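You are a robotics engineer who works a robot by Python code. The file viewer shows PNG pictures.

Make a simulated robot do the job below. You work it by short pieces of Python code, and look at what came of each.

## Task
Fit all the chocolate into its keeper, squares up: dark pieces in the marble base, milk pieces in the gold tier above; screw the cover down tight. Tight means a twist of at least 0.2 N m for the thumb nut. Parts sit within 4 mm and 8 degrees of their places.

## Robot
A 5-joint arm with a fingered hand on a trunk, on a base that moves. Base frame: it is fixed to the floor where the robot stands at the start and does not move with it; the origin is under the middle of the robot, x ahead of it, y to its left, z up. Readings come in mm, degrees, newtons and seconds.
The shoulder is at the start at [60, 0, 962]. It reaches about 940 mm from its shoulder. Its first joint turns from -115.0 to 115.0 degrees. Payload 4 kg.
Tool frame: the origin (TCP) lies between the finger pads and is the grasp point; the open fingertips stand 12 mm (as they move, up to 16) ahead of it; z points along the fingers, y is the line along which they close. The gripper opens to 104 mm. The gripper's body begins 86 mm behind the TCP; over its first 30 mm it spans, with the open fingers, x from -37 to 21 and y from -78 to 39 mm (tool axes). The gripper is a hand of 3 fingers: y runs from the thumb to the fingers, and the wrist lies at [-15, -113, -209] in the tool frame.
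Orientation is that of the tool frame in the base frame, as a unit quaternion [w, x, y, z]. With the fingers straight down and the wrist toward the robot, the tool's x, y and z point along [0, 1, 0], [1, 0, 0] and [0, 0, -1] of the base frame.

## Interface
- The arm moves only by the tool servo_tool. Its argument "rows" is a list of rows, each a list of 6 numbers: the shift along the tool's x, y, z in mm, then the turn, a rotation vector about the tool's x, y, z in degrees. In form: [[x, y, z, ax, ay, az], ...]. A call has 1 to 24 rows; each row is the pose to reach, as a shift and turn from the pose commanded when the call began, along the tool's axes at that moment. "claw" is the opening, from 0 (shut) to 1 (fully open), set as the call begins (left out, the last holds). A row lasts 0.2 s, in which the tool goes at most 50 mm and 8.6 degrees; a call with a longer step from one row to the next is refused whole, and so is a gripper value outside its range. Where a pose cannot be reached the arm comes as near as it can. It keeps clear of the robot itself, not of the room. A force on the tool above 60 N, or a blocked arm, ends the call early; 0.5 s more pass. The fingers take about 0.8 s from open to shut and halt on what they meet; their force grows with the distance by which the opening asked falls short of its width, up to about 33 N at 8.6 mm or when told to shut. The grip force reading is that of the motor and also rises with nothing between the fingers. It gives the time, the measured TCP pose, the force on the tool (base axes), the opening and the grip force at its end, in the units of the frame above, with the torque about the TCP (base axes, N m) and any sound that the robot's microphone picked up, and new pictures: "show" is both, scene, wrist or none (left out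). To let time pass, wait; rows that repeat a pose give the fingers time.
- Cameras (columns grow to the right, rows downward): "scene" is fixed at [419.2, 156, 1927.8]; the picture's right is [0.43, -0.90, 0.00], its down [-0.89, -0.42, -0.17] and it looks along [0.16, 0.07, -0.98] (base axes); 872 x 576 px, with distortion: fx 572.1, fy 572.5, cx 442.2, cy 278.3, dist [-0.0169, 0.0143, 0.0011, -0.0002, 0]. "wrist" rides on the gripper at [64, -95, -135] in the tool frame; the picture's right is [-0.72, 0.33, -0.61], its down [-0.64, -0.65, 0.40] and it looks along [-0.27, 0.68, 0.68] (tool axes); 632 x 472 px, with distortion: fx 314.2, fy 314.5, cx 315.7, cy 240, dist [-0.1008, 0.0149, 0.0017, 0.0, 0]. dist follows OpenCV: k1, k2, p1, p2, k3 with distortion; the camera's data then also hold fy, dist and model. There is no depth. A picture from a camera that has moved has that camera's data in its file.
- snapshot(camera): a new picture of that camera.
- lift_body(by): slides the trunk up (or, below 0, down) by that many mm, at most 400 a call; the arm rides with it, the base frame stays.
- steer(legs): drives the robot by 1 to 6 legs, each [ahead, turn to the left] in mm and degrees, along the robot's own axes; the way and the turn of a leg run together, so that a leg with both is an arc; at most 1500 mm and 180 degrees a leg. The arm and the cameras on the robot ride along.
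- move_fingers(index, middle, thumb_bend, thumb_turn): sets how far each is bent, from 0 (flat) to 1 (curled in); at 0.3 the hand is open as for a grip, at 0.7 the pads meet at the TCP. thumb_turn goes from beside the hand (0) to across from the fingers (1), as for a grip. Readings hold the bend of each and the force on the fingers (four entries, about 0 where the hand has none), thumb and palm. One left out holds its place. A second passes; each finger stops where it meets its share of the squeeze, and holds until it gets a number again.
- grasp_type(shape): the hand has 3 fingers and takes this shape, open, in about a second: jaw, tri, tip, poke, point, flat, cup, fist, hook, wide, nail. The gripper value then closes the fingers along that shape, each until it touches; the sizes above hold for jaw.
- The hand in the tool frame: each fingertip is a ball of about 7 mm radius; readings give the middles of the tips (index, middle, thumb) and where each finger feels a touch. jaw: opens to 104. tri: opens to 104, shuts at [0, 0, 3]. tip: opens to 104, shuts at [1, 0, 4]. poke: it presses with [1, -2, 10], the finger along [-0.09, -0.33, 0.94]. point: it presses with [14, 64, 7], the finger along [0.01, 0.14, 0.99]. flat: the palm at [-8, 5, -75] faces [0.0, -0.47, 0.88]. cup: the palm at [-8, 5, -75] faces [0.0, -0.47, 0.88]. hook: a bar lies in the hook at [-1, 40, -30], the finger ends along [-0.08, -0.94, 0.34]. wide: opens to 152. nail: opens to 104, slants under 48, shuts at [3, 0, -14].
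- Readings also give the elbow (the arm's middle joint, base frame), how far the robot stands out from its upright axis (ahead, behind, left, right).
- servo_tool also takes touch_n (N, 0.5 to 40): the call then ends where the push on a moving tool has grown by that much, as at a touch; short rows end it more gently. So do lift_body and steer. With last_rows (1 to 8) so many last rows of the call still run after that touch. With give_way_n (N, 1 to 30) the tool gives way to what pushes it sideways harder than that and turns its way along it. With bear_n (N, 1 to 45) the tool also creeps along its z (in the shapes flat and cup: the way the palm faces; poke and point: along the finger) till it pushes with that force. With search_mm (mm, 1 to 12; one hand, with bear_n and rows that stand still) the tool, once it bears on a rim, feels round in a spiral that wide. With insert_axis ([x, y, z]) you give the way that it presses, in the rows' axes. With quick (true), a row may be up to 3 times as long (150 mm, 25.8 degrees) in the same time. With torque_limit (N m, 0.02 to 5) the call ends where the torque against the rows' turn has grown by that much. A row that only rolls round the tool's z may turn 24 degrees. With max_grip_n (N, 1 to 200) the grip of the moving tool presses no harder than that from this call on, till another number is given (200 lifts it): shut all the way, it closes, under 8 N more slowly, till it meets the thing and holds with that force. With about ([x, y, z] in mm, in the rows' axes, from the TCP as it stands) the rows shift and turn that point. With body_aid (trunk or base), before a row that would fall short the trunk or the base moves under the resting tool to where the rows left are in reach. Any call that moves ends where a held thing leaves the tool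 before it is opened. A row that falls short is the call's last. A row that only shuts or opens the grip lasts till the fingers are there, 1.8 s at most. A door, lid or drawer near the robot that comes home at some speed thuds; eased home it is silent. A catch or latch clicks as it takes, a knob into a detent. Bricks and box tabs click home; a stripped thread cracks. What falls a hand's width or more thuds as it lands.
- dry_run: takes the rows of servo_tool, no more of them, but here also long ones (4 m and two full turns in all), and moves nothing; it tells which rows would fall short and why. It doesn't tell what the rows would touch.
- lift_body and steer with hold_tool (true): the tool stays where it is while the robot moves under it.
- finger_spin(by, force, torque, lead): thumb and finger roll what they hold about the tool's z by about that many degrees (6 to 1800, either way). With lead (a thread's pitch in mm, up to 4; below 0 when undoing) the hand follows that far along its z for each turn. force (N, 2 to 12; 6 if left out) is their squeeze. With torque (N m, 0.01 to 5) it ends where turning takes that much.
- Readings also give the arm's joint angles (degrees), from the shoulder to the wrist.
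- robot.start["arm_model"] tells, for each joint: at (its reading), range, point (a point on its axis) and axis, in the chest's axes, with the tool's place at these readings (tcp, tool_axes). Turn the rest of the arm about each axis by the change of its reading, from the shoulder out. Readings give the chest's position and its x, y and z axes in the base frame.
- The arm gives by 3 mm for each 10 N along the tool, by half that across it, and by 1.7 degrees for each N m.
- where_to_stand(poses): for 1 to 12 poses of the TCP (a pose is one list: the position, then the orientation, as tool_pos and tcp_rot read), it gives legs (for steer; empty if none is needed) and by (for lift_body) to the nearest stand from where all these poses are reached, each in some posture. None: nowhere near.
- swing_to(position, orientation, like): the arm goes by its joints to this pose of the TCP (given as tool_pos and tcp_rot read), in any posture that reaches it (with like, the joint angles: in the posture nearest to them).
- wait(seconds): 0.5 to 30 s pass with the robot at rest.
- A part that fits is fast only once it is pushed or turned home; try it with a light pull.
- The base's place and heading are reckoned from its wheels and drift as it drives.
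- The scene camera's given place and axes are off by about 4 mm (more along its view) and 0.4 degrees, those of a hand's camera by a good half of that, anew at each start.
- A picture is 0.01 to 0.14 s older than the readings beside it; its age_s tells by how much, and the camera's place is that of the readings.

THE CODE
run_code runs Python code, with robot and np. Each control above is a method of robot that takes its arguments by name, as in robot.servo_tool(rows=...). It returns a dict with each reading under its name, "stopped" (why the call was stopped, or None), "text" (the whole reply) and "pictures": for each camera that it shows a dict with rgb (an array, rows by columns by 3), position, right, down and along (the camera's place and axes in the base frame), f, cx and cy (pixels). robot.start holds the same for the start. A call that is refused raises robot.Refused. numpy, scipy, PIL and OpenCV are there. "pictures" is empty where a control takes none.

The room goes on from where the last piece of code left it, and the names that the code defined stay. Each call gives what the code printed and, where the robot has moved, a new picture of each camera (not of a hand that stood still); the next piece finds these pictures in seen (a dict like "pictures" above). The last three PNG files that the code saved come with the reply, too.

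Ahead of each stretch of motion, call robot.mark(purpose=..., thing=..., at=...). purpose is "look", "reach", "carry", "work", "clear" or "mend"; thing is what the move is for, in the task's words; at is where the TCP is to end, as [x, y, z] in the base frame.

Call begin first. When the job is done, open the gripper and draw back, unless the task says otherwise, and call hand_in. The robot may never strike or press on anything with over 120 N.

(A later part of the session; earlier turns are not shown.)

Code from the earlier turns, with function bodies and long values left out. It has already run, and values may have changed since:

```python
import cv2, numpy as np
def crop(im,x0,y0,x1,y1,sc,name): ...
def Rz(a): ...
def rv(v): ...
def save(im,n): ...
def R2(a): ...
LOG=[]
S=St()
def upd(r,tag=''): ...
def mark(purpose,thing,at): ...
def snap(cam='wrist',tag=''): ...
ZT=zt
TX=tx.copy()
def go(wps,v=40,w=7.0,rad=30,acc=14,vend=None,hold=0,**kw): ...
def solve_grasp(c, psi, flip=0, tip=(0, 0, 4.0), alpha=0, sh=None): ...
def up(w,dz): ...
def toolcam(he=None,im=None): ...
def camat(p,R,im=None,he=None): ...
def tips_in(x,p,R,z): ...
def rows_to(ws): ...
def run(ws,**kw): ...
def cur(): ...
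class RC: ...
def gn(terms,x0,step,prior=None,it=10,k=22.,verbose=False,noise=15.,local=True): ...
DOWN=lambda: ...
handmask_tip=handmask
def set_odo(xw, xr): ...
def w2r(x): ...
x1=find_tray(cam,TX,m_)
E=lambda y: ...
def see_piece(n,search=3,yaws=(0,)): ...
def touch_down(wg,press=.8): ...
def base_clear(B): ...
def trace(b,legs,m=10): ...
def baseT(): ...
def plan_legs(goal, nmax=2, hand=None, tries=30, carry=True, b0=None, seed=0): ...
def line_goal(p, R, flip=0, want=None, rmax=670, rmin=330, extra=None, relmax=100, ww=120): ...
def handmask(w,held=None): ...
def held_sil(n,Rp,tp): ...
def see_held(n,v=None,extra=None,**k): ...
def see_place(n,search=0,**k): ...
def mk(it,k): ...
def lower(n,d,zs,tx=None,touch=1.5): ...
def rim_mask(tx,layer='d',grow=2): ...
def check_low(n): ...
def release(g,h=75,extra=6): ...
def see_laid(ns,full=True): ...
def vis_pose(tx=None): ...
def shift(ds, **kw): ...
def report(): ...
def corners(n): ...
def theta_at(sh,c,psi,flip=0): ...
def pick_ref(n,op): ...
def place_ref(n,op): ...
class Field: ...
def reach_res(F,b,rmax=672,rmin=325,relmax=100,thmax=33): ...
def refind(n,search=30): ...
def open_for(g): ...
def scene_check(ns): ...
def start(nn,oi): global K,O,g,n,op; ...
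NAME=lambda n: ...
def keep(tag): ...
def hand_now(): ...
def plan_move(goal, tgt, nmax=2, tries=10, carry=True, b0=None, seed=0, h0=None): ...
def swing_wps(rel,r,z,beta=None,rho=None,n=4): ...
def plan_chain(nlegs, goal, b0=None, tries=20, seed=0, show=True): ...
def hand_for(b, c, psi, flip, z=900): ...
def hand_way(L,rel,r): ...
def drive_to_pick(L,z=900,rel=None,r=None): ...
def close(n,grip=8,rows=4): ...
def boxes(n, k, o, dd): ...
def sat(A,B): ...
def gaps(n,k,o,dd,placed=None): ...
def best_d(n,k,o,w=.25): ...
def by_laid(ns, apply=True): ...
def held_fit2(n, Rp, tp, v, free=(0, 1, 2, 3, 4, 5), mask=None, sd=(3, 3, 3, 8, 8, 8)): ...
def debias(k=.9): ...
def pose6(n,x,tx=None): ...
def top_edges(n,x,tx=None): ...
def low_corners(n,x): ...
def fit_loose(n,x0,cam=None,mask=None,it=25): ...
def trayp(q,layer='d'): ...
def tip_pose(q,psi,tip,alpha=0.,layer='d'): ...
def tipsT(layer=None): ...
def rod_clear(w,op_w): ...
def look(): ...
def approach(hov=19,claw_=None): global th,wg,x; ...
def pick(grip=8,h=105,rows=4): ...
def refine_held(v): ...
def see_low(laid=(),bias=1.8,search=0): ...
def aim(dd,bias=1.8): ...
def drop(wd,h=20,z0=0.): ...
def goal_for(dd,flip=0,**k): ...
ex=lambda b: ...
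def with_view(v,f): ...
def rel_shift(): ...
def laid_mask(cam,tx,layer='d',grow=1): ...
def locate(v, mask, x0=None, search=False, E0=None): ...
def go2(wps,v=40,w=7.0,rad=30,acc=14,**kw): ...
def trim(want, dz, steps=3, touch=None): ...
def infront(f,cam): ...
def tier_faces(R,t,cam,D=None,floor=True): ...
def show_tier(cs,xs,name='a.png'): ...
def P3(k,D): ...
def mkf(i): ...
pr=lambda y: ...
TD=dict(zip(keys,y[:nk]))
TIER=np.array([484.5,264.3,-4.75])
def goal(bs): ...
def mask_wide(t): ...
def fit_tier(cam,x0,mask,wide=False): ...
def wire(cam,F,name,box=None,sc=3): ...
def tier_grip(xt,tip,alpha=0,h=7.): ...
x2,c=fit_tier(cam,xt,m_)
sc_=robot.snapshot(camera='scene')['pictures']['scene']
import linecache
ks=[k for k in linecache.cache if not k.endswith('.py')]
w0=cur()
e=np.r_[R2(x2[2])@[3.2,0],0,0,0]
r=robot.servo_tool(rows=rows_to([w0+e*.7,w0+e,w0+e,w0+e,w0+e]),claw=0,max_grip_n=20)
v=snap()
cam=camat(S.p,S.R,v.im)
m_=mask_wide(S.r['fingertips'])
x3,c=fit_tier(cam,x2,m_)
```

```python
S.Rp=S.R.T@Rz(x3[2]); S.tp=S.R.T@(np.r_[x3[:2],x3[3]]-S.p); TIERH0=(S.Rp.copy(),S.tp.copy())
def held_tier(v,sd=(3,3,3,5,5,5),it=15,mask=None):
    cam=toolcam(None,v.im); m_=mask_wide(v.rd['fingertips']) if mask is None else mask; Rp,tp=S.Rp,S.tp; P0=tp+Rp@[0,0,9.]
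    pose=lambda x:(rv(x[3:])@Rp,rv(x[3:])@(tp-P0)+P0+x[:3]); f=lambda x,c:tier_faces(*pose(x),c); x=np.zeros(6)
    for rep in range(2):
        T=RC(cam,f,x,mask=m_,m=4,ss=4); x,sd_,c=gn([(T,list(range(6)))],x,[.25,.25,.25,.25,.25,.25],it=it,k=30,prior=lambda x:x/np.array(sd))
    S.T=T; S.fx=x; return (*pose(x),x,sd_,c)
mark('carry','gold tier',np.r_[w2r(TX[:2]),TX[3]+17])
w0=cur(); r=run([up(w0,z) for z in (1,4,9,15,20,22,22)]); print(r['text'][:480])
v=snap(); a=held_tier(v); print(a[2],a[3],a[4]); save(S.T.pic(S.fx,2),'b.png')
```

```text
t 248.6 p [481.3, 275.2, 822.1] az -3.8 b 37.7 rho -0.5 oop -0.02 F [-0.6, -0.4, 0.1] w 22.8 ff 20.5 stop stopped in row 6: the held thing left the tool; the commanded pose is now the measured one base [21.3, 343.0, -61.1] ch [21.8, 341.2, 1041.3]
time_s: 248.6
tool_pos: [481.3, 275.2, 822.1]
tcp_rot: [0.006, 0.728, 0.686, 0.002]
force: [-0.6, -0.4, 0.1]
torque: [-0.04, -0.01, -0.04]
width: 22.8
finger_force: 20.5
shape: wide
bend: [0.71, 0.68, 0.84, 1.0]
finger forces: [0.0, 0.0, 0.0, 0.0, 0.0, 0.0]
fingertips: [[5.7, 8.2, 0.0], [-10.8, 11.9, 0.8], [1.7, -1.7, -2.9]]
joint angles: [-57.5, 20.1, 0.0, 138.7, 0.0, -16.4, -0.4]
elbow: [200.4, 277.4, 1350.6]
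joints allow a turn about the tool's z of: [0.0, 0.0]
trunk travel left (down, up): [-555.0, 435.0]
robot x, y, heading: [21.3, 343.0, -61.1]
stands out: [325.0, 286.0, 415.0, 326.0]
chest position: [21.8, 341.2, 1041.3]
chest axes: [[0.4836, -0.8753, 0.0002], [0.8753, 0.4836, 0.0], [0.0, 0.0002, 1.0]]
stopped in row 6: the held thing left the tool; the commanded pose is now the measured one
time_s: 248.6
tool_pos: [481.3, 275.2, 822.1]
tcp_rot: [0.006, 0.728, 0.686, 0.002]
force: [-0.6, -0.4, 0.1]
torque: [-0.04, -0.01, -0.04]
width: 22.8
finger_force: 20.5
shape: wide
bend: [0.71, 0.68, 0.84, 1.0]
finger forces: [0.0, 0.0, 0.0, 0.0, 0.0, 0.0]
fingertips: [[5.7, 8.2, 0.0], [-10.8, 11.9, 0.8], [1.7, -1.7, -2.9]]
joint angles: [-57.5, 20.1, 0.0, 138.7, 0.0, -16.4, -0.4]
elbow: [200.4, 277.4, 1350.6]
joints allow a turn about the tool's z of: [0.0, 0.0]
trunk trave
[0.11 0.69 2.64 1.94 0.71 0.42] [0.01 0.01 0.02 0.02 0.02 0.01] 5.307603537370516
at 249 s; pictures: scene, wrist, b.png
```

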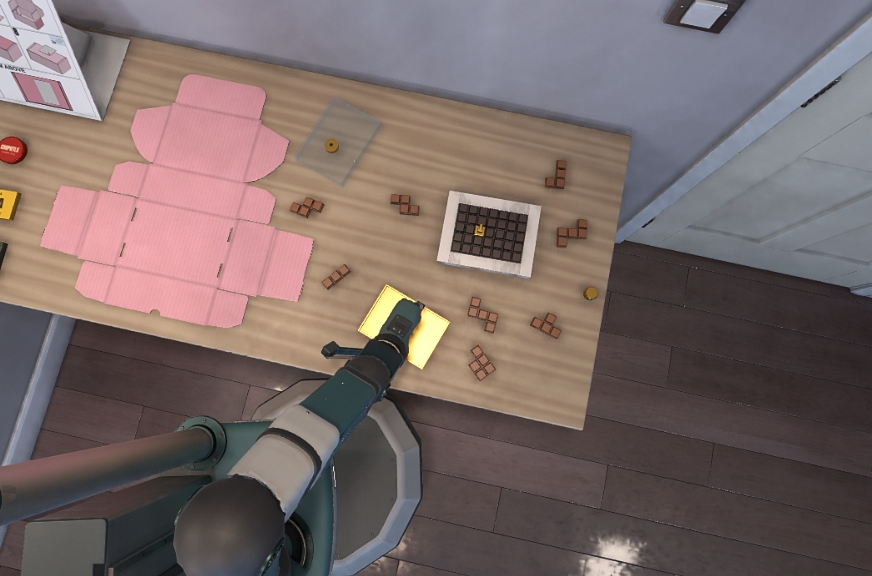

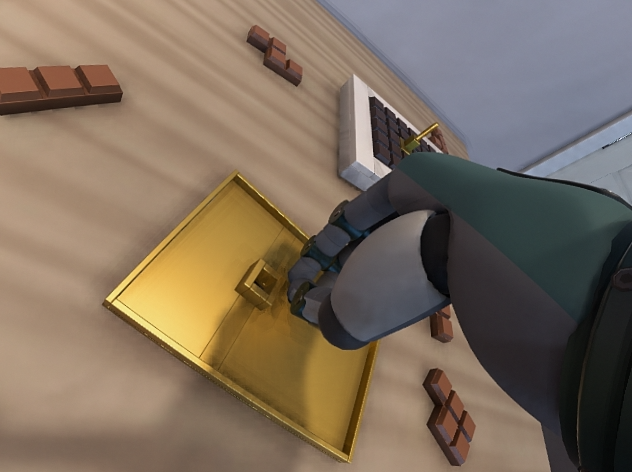

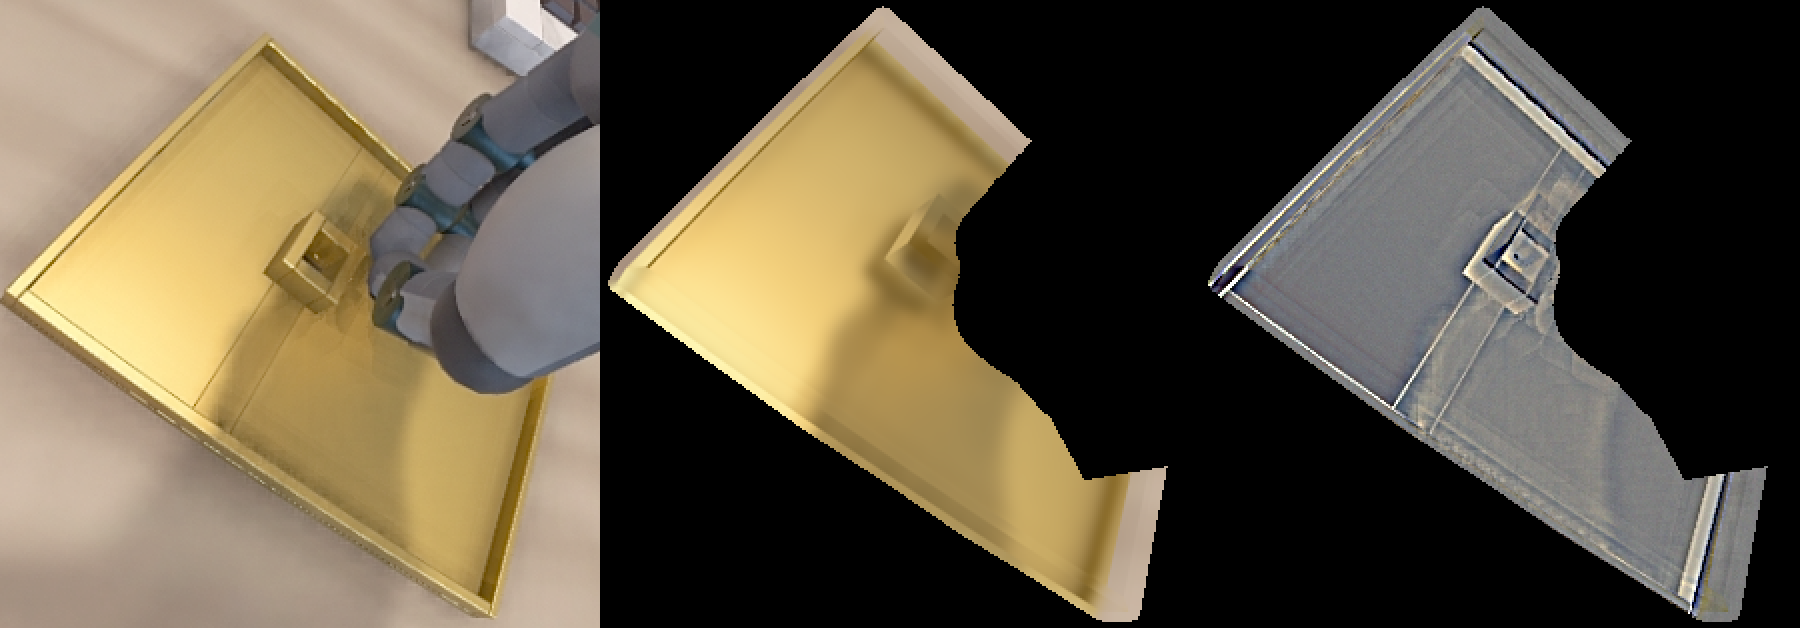

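```python
cam=camat(S.p,S.R,v.im); m_=handmask_tip(S.r['fingertips']); best=None
for dx in (-3,0,3):
  for dy in (-2,2,5):
    xx,c=fit_tier(cam,x3+[dx,dy,0,0],m_); print(xx-x3,round(c,2))
    if best is None or c<best[0]: best=(c,xx)
x4=best[1]; print(x4,tips_in(x4,S.p,S.R,x4[3]))
o=wire(cam,tier_faces(Rz(x4[2]),np.r_[x4[:2],x4[3]],cam,floor=False),'a.png',(90,160,400,472),4)
crop(v.im,215,230,345,340,9,'b.png')
for t,r in LOG:
    if r.get('shape') in ('jaw','tip'): print(t,r['shape'],r['width'],r['fingertips'],r['bend'])
```

```text
[-3.96 -1.76 -0.95 -0.75] 5.51
[-3.71  1.76 -0.86 -0.65] 4.75
[-3.65  4.84 -0.94 -0.26] 5.41
[-1.91 -1.02 -0.96  2.36] 5.79
[-0.86  1.52 -0.97 -0.63] 5.37
[-0.74  4.66 -0.97 -0.32] 5.82
[ 1.1  -1.16 -0.88  1.11] 5.57
[ 2.01  1.4  -0.8  -0.57] 5.05
[ 2.23  4.35 -1.09 -0.2 ] 5.53
[477.32 273.9   -4.1  798.54] [[12.01  7.39 23.62]
 [15.92 -9.07 22.95]
 [ 2.13  3.28 26.43]]
 jaw 103.7 [[5.5, 58.4, 3.1], [-11.1, 58.1, 4.6], [-0.2, -58.8, 2.0]] [0.3, 0.3, 0.3, 0.97]
 jaw 103.7 [[5.5, 58.4, 3.1], [-11.1, 58.1, 4.6], [-0.2, -58.8, 2.0]] [0.3, 0.3, 0.3, 0.97]
 tip 97.7 [[-0.2, 58.7, 2.6], [-9.9, -4.1, -43.2], [-0.2, -58.8, 2.0]] [0.31, 0.9, 0.3, 0.97]
go tip 46.4 [[0.0, 29.9, 4.2], [-8.9, -3.8, -47.5], [-0.5, -31.0, 2.8]] [0.51, 0.93, 0.52, 1.0]
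go tip 55.9 [[-0.7, 34.9, 3.4], [-8.9, -3.8, -47.5], [0.2, -36.0, 3.1]] [0.48, 0.93, 0.5, 1.0]
go tip 55.3 [[-0.3, 34.0, 3.6], [-8.9, -3.8, -47.5], [0.4, -35.0, 2.5]] [0.48, 0.93, 0.49, 1.0]
run tip 55.2 [[-0.3, 34.0, 3.6], [-8.9, -3.8, -47.5], [0.4, -35.0, 2.5]] [0.48, 0.93, 0.49, 1.0]
run tip 33.0 [[0.2, 23.5, 5.1], [-8.9, -3.8, -47.5], [0.0, -27.1, 2.9]] [0.57, 0.93, 0.56, 1.0]
run tip 4.9 [[0.7, 9.8, 4.1], [-8.9, -3.8, -47.5], [0.3, -11.1, 2.7]] [0.66, 0.93, 0.67, 1.0]
run tip 48.8 [[-0.9, 32.0, 3.7], [-8.9, -3.8, -47.5], [-0.1, -32.3, 2.9]] [0.51, 0.93, 0.5, 1.0]
run tip 48.4 [[-0.9, 32.0, 3.7], [-8.9, -3.8, -47.5], [-0.1, -32.3, 2.9]] [0.51, 0.93, 0.52, 1.0]
run tip 33.0 [[0.1, 23.3, 3.6], [-9.9, -4.2, -56.2], [-0.7, -26.0, 3.6]] [0.57, 0.99, 0.57, 1.0]
run tip 33.0 [[-0.1, 21.6, 4.6], [-8.6, -3.0, -54.8], [-1.4, -24.7, 2.7]] [0.59, 0.98, 0.56, 1.0]
 tip 32.9 [[-0.1, 21.6, 4.6], [-8.8, -3.1, -54.3], [-0.2, -24.0, 1.5]] [0.59, 0.97, 0.56, 1.0]
at 249 s; pictures: a.png, b.png
```

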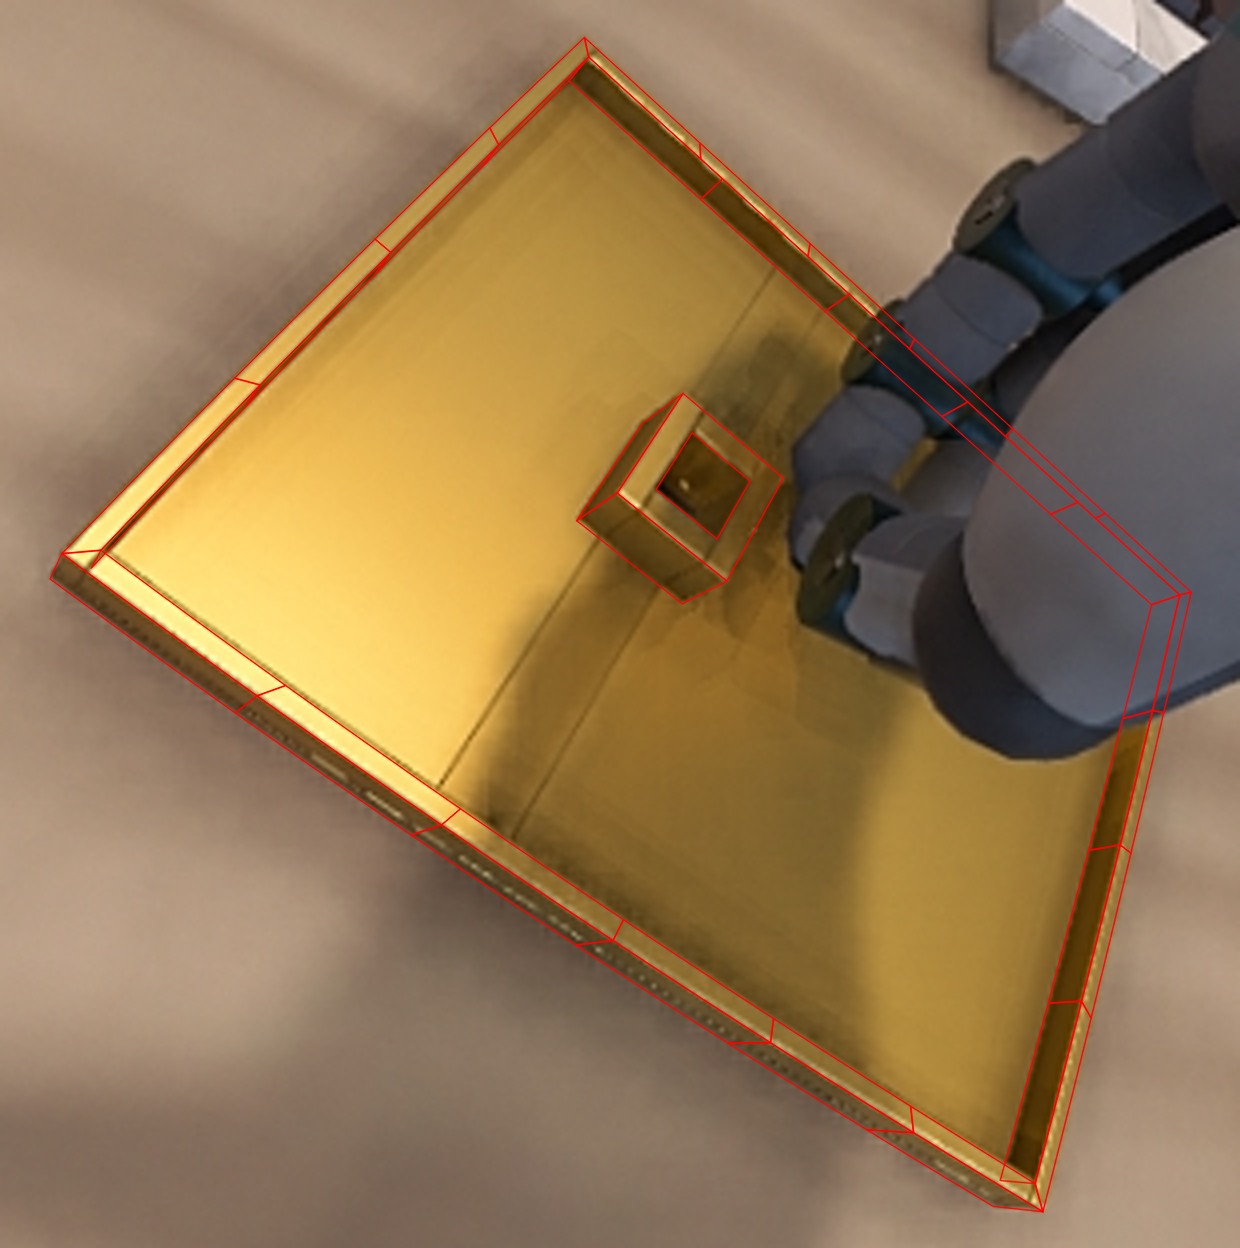

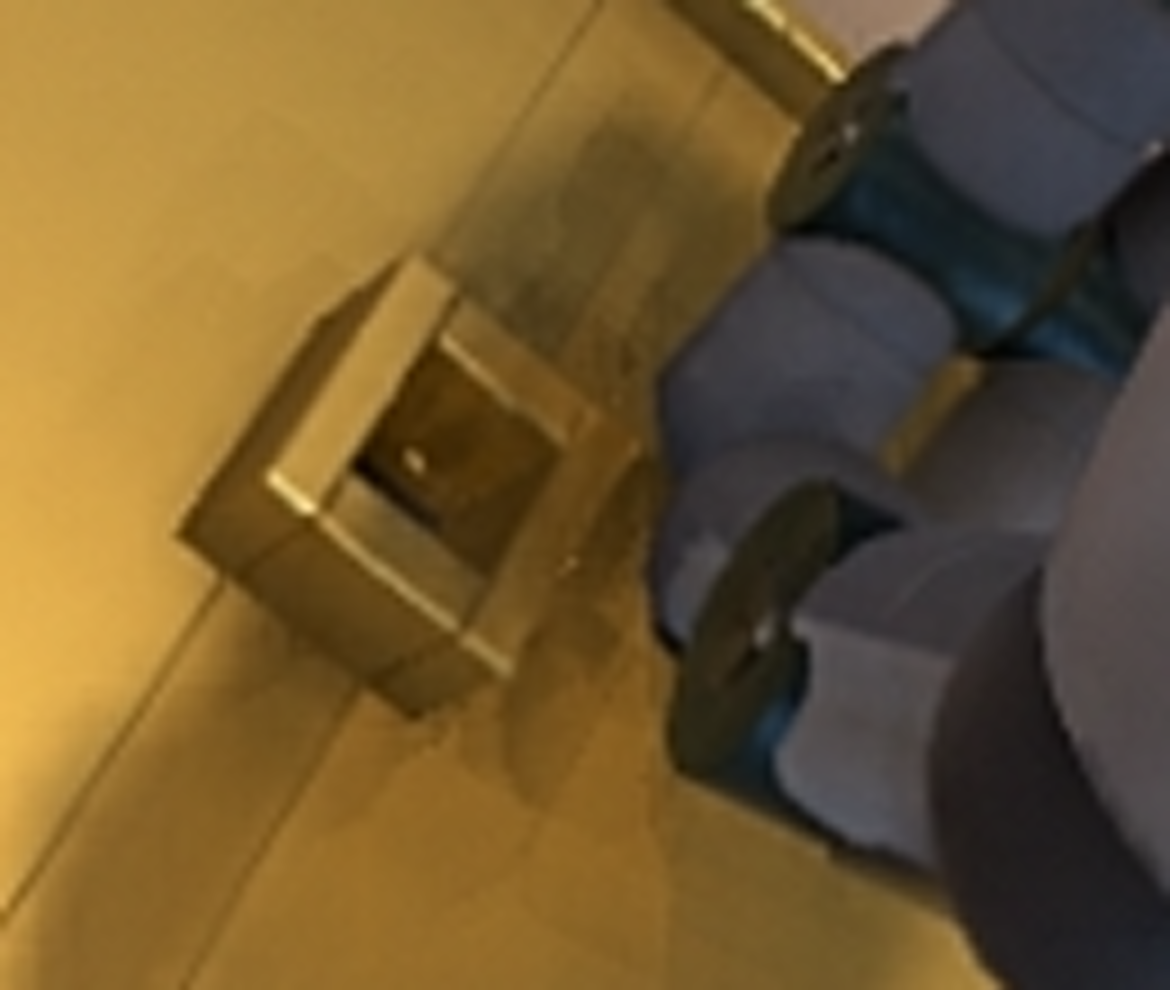

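```python
xt=x4.copy(); set_odo(np.r_[TIER,ZT],xt)
TIPJ=np.array([-2.5,-.5,4.])
def sleeve_grip(xt,h=8.5,alpha=0): return solve_grasp(np.r_[xt[:2]+R2(xt[2])@[0,20],xt[3]+TD['f']+h],xt[2],0,tip=TIPJ,alpha=alpha)
wg,th=sleeve_grip(xt); print(wg,th,cur())
mark('mend','gold tier',wg)
go([up(cur(),9),up(wg,19)],v=14,rad=6,acc=6)
r=robot.grasp_type(shape='jaw'); upd(r,'shape'); print(r['width'],r['fingertips'])
v=snap(); cam=camat(S.p,S.R,v.im); x5,c=fit_tier(cam,xt,mask_wide(S.r['fingertips'])); print(x5-xt,c,tips_in(x5,S.p,S.R,x5[3]))
o=wire(cam,tier_faces(Rz(x5[2]),np.r_[x5[:2],x5[3]],cam,floor=False),'a.png',(110,160,420,472),3)
```

```text
[479.41 296.15 814.13  37.05   3.49] 2.102375448512801 [481.3  275.2  822.1   37.66  -0.47]
t 250.4 p [479.9, 297.2, 834.2] az -1.2 b 37.0 rho 3.3 oop 0.12 F [-0.6, -0.5, -0.5] w 0.0 ff 19.3 stop None base [21.3, 343.0, -61.1] ch [22.1, 341.1, 1041.3]
97.2 [[6.7, 54.9, 3.4], [-11.1, 56.9, 4.7], [-0.2, -56.2, 3.3]]
[-0.13  0.72  0.22  0.14] 4.932829953735692 [[ 55.96  29.7   32.29]
 [ 57.98  11.96  30.34]
 [-55.13  22.66  32.28]]
at 252 s; pictures: scene, wrist, a.png
```

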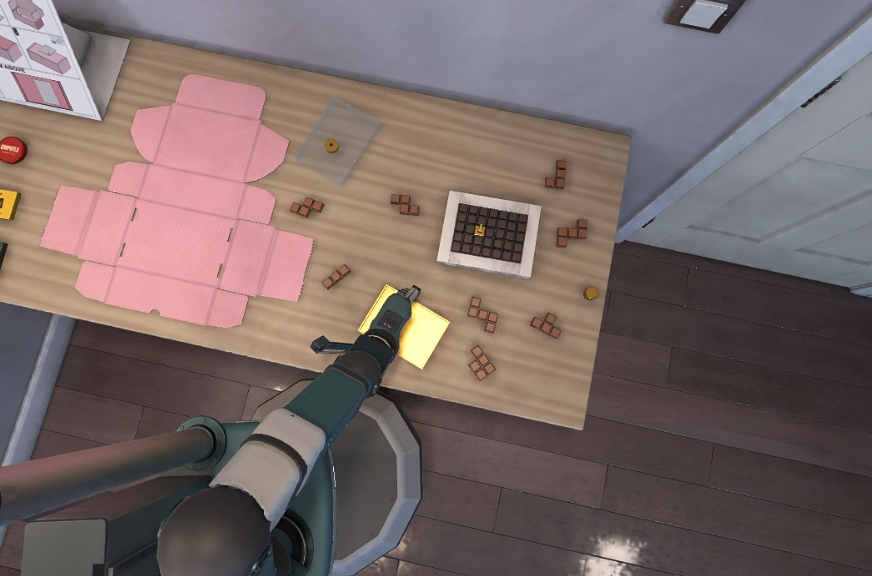

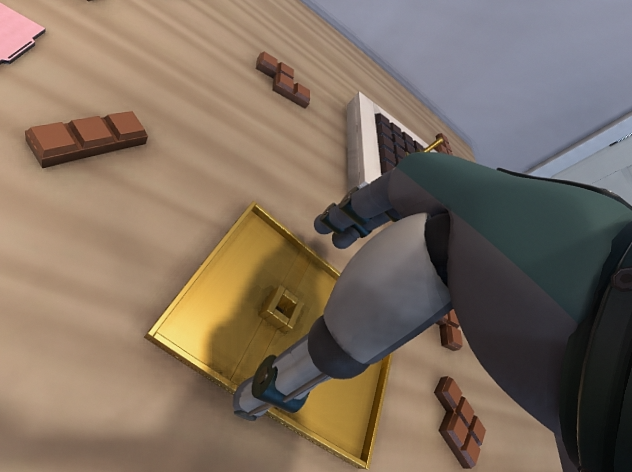

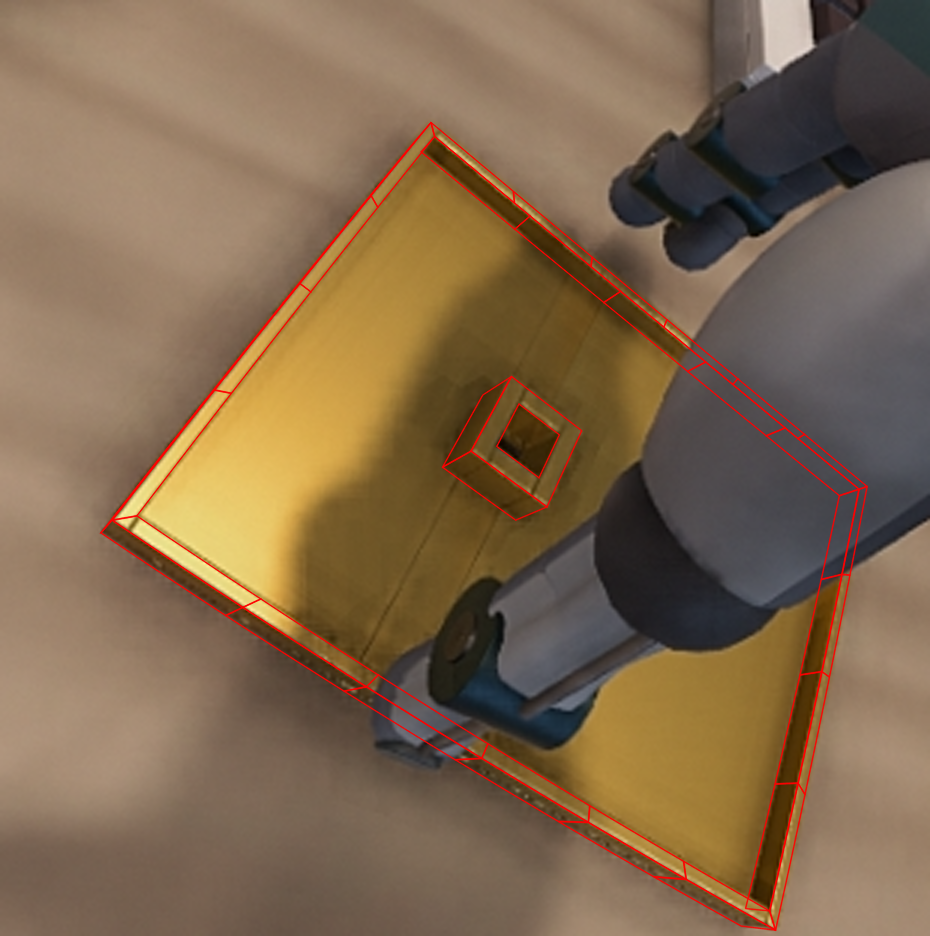

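```python
xt=x5.copy()
def sleeve_grip(xt,h=8.5,alpha=0,dpsi=0): return solve_grasp(np.r_[xt[:2]+R2(xt[2])@[0,20],xt[3]+TD['f']+h],xt[2]+dpsi,0,tip=TIPJ,alpha=alpha)
wg,th=sleeve_grip(xt,alpha=-1.5,dpsi=1.0); print(wg-cur(),th)
mark('reach','gold tier',wg)
w0=cur(); ws=[]
for t in (.1,.3,.55,.8,1): w=w0+(up(wg,3)-w0)*min(1,t*1.9); w[2]=w0[2]+(wg[2]+3-w0[2])*t; ws.append(w)
ws+=[up(wg,z) for z in np.arange(2.2,-3.1,-.8)]; ws.append(up(ws[-1],.3))
r=robot.servo_tool(rows=rows_to(ws),touch_n=2.0,last_rows=1,claw=31/103.5); upd(r,'touch'); print(r['text'][:700])
v=snap(); cam=camat(S.p,S.R,v.im); m_=handmask_tip(S.r['fingertips']); x6,c=fit_tier(cam,xt,m_); print(x6-xt,c,S.p-wg[:3]); print(tips_in(x6,S.p,S.R,x6[3]))
o=wire(cam,tier_faces(Rz(x6[2]),np.r_[x6[:2],x6[3]],cam,floor=False),'a.png',(110,160,420,472),3); crop(v.im,240,220,370,350,8,'b.png')
```

```text
[ -0.75  -0.35 -19.94   1.54  -1.12] 1.3951338059448588
time_s: 254.4
tool_pos: [479.1, 295.9, 815.6]
tcp_rot: [0.0, 0.725, 0.688, 0.018]
force: [1.0, 0.5, 1.3]
torque: [0.02, 0.04, 0.01]
width: 31.9
finger_force: 0.1
shape: jaw
bend: [0.58, 0.58, 0.57, 1.0]
finger forces: [0.0, 0.1, 0.0, 0.0, 1.4, 0.1]
fingertips: [[5.8, 23.5, 3.7], [-11.6, 22.3, 3.9], [-0.7, -24.3, 2.0]]
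touch: [-, -, [3.4, -28.8, 12.0]]
joint angles: [-59.9, 21.2, 0.0, 139.6, 0.0, -19.1, 2.5]
elbow: [211.3, 283.5, 1344.4]
joints allow a turn about the tool's z of: [0.0, 0.0]
a touch in row 9; it went on from row 13
trunk travel left (down, up): [-555.0, 435.0]
robot x, y, heading: [21.3, 343.0, -61.1]
stands out: [310.0, 286.0, 428.0, 326.0]
chest position: [21.9, 341.1, 1041.
[-0.17 -0.21 -0.    0.68] 4.905735676335568 [ 0.05 -1.05  1.34]
[[ 24.11  27.84  13.27]
 [ 23.19  10.43  12.58]
 [-23.61  20.57  13.61]]
at 254 s; pictures: scene, wrist, a.png, b.png
```

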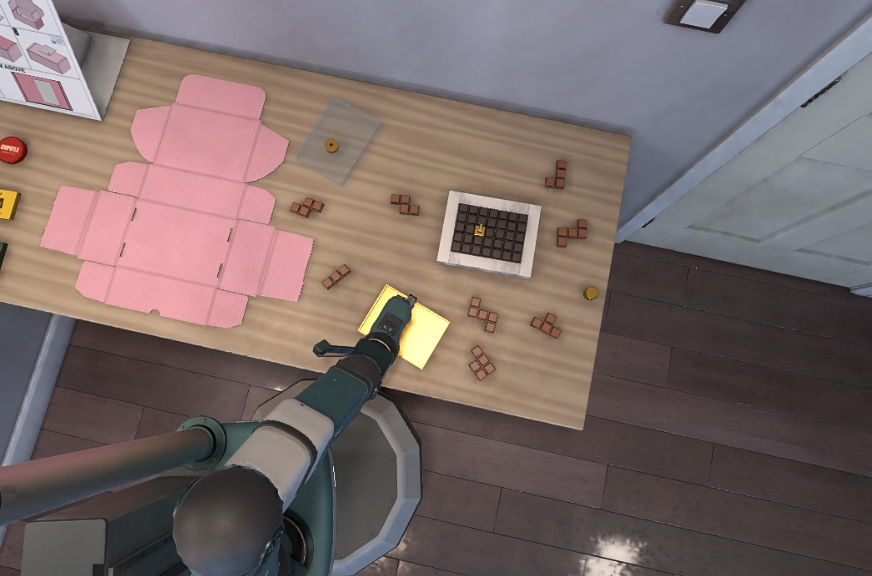

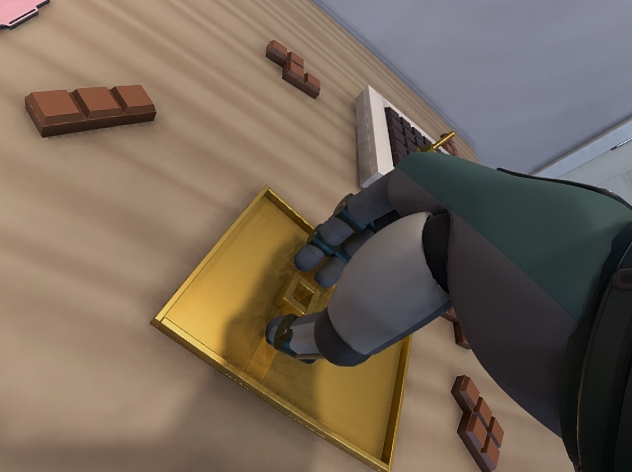

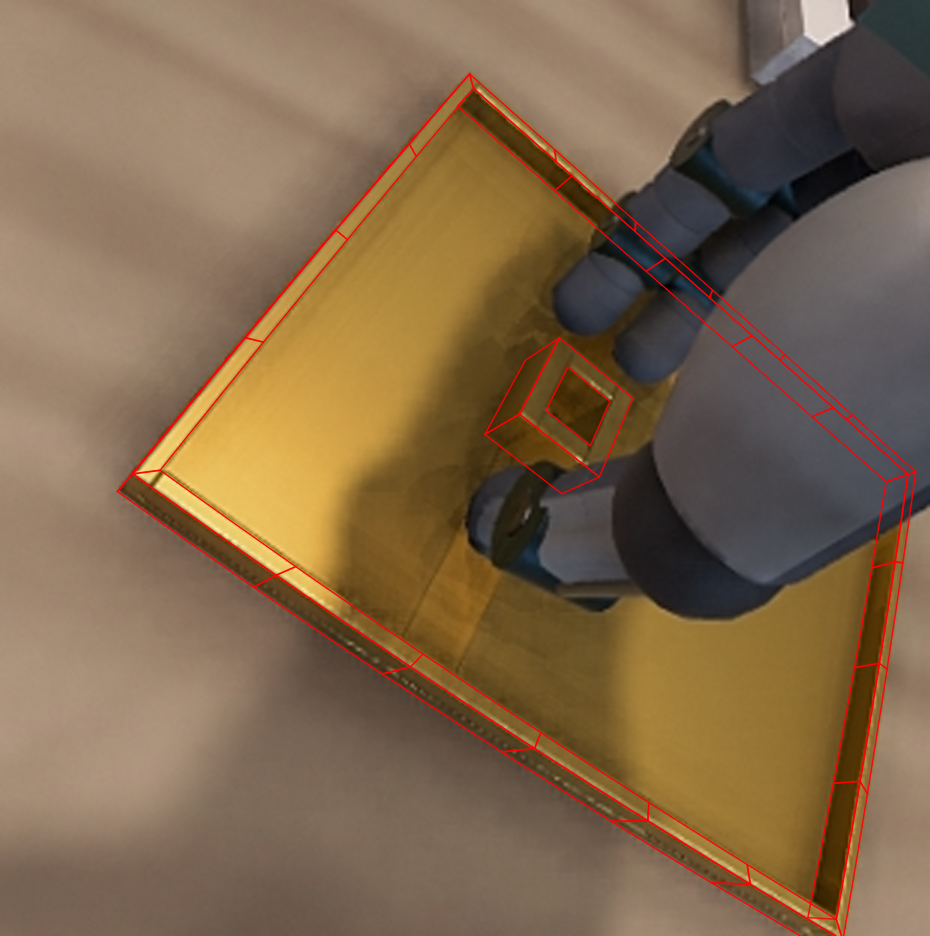

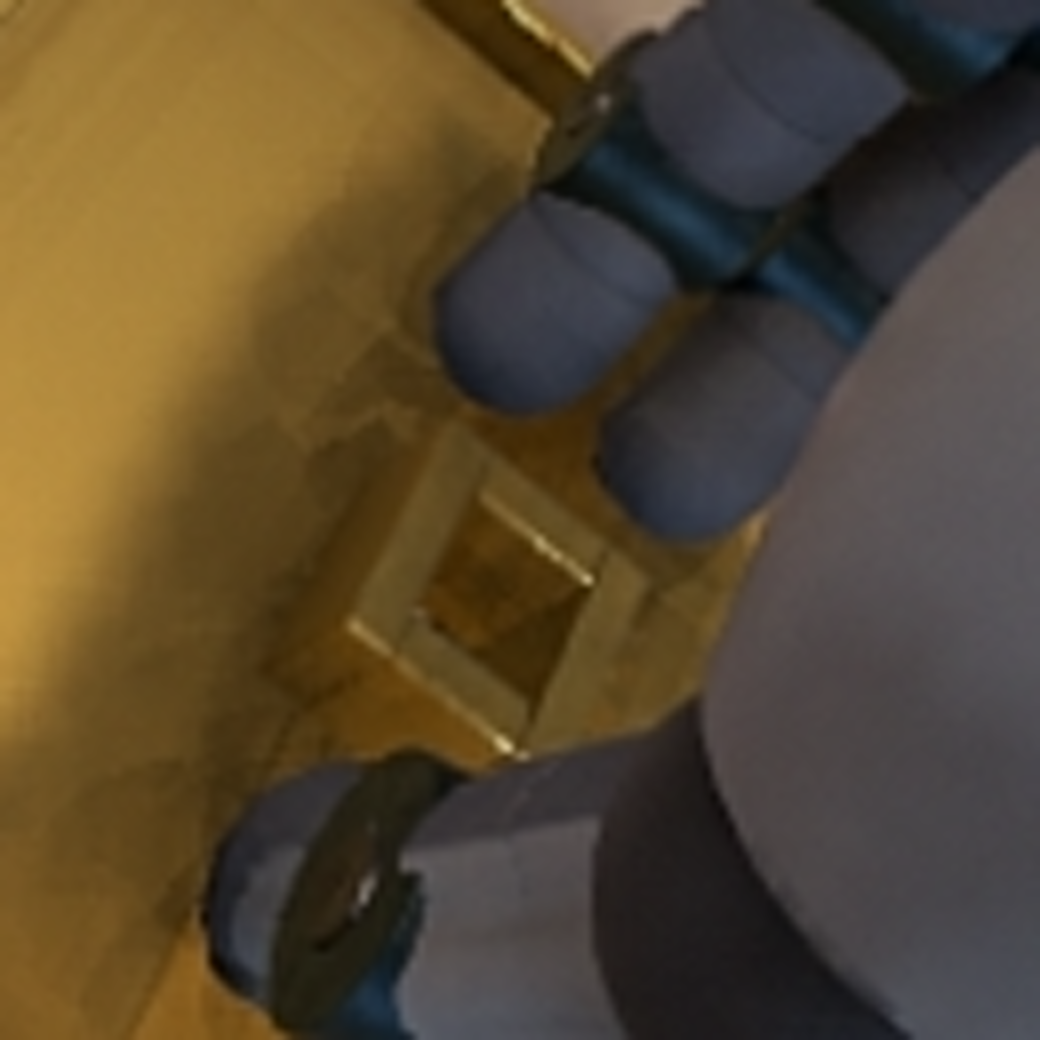

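```python
w0=cur(); e=np.r_[R2(x6[2])@[0,.8],0,0,0]
r=robot.servo_tool(rows=rows_to([w0+e]*4),claw=0,max_grip_n=14,bear_n=3,insert_axis=DOWN()); upd(r,'close'); print(r['text'][:620])
v=snap(); cam=camat(S.p,S.R,v.im); m_=handmask_tip(S.r['fingertips']); x7,c=fit_tier(cam,x6,m_); print(x7-x6,c); print(tips_in(x7,S.p,S.R,x7[3]))
o=wire(cam,tier_faces(Rz(x7[2]),np.r_[x7[:2],x7[3]],cam,floor=False),'a.png',(110,160,420,472),3); crop(v.im,240,220,370,350,8,'b.png')
```

```text
time_s: 255.7
tool_pos: [480.0, 296.4, 814.6]
tcp_rot: [0.0, 0.725, 0.688, 0.018]
force: [-1.1, -1.0, 0.9]
mean force: [0.09, -0.28, 1.6]
torque: [0.03, 0.04, 0.02]
width: 17.0
finger_force: 13.9
shape: jaw
bend: [0.66, 0.65, 0.63, 1.0]
finger forces: [6.3, 2.8, 0.1, 0.1, 11.7, 0.1]
fingertips: [[5.9, 13.0, 3.3], [-11.0, 13.4, 2.8], [0.0, -15.9, 3.0]]
touch: [[5.5, 8.9, 2.6], [-11.3, 7.4, 3.1], [0.7, -12.0, 5.0]]
joint angles: [-60.0, 21.3, 0.0, 139.5, 0.0, -19.2, 2.5]
elbow: [208.7, 286.7, 1343.3]
joints allow a turn about the tool's z of: [0.0, 0.0]
trunk travel left (down, up): [-555.0, 435.0]
robot x, y, head
[ 0.24  0.01  0.21 -0.6 ] 4.814285883664387
[[ 14.33  28.25  13.01]
 [ 14.93  11.35  13.08]
 [-14.49  22.01  12.44]]
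at 256 s; pictures: scene, wrist, a.png, b.png
```

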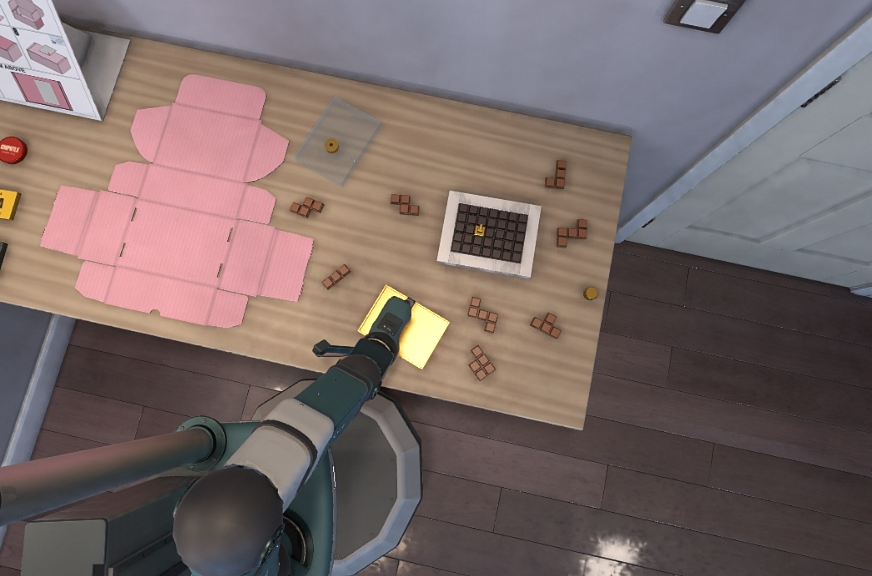

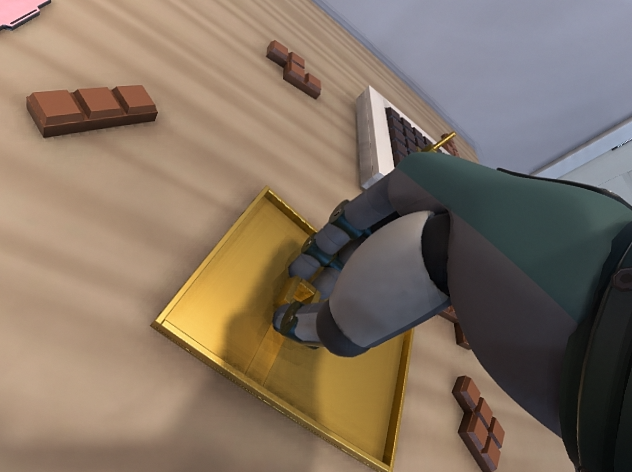

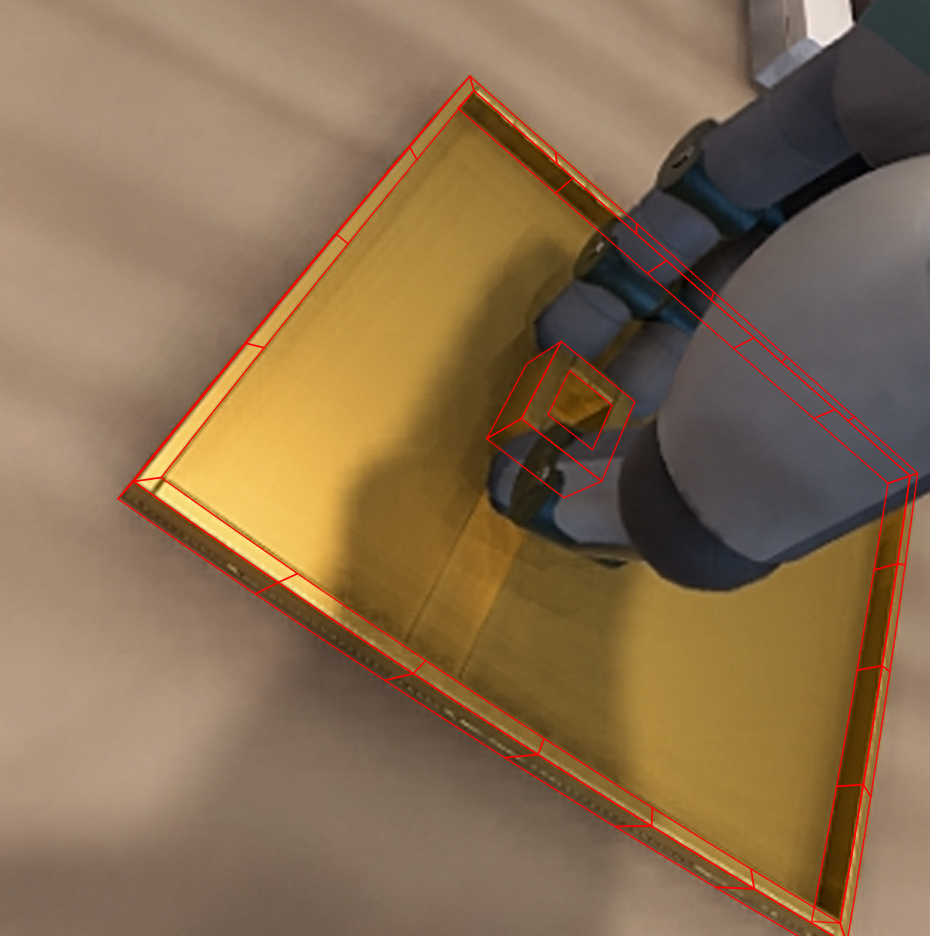

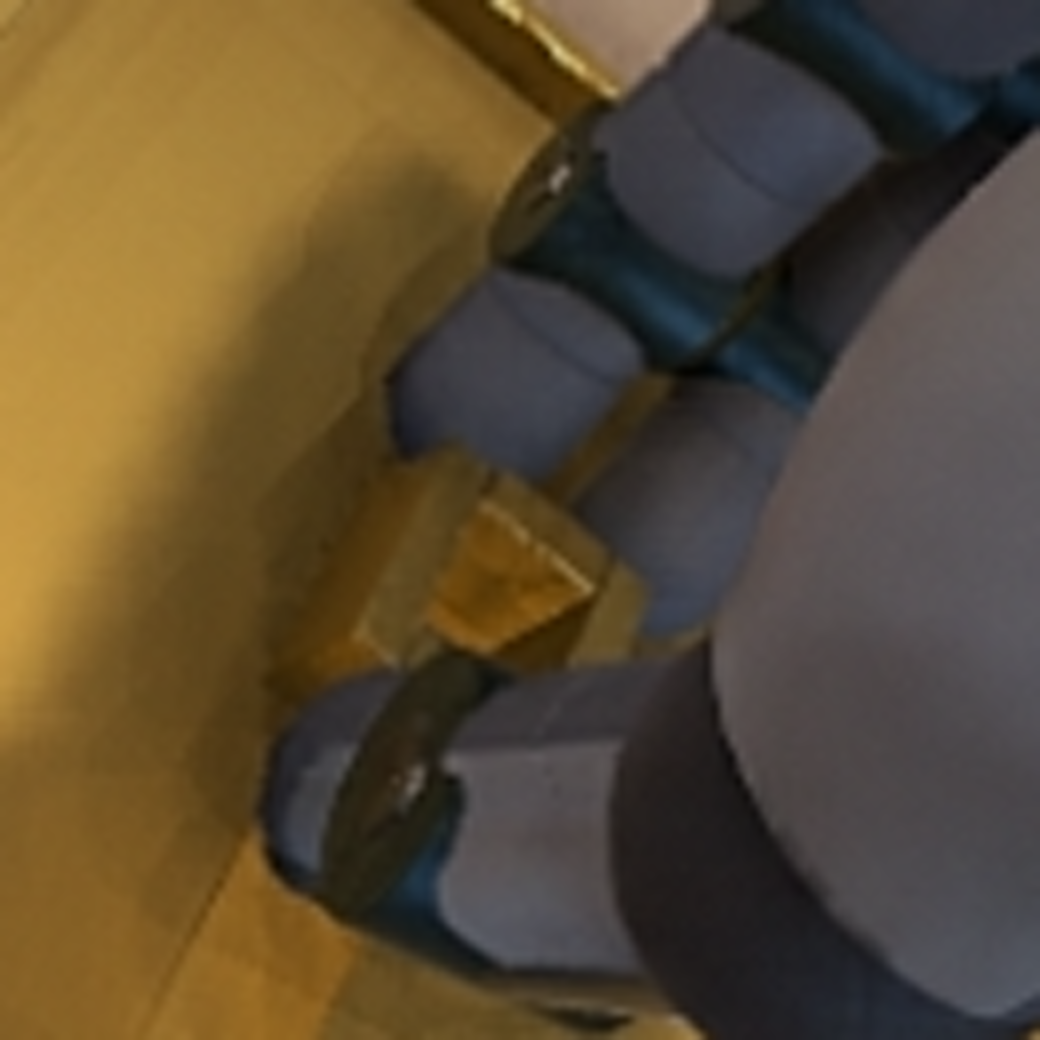

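```python
S.Rp=S.R.T@Rz(x7[2]); S.tp=S.R.T@(np.r_[x7[:2],x7[3]]-S.p); TIERH0=(S.Rp.copy(),S.tp.copy())
mark('carry','gold tier',np.r_[w2r(TX[:2]+R2(TX[2])@[0,20]),TX[3]+21])
w0=cur(); r=run([up(w0,z) for z in (1.5,5,10,15,19,20,20,20)]); print(r['text'][:480])
v=snap(); a=held_tier(v,mask=handmask_tip(S.r['fingertips'])); print(a[2],a[3],a[4]); save(S.T.pic(S.fx,2),'b.png')
o=wire(toolcam(None,v.im),tier_faces(a[0],a[1],toolcam(),floor=False),'a.png',(110,160,420,472),3)
```

```text
t 257.5 p [480.2, 297.4, 834.7] az -1.0 b 38.3 rho 2.5 oop -0.11 F [0.7, -0.7, -1.3] w 16.5 ff 13.5 stop None base [21.3, 343.0, -61.1] ch [22.1, 341.1, 1041.3]
time_s: 257.5
tool_pos: [480.2, 297.4, 834.7]
tcp_rot: [-0.001, 0.726, 0.688, 0.017]
force: [0.7, -0.7, -1.3]
mean force: [-0.51, 0.02, -1.45]
torque: [0.02, 0.01, -0.02]
width: 16.5
finger_force: 13.5
shape: jaw
bend: [0.66, 0.65, 0.63, 1.0]
finger forces: [7.9, 4.1, 0.0, 0.0, 12.8, 0.0]
fingertips: [[5.1, 13.5, 2.9], [-11.0, 13.4, 2.8], [-0.8, -16.3, 2.8]]
touch: [[6.2, 8.8, 2.8], [-11.3, 8.7, 2.8], [-0.2, -11.3, 2.7]]
joint angles: [-60.1, 17.6, 0.0, 139.8, 0.0, -15.7, 2.6
[-0.75  0.18 -0.16 -1.11  1.33  0.29] [0.01 0.01 0.02 0.02 0.02 0.01] 5.083019531430183
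at 258 s; pictures: scene, wrist, b.png, a.png
```

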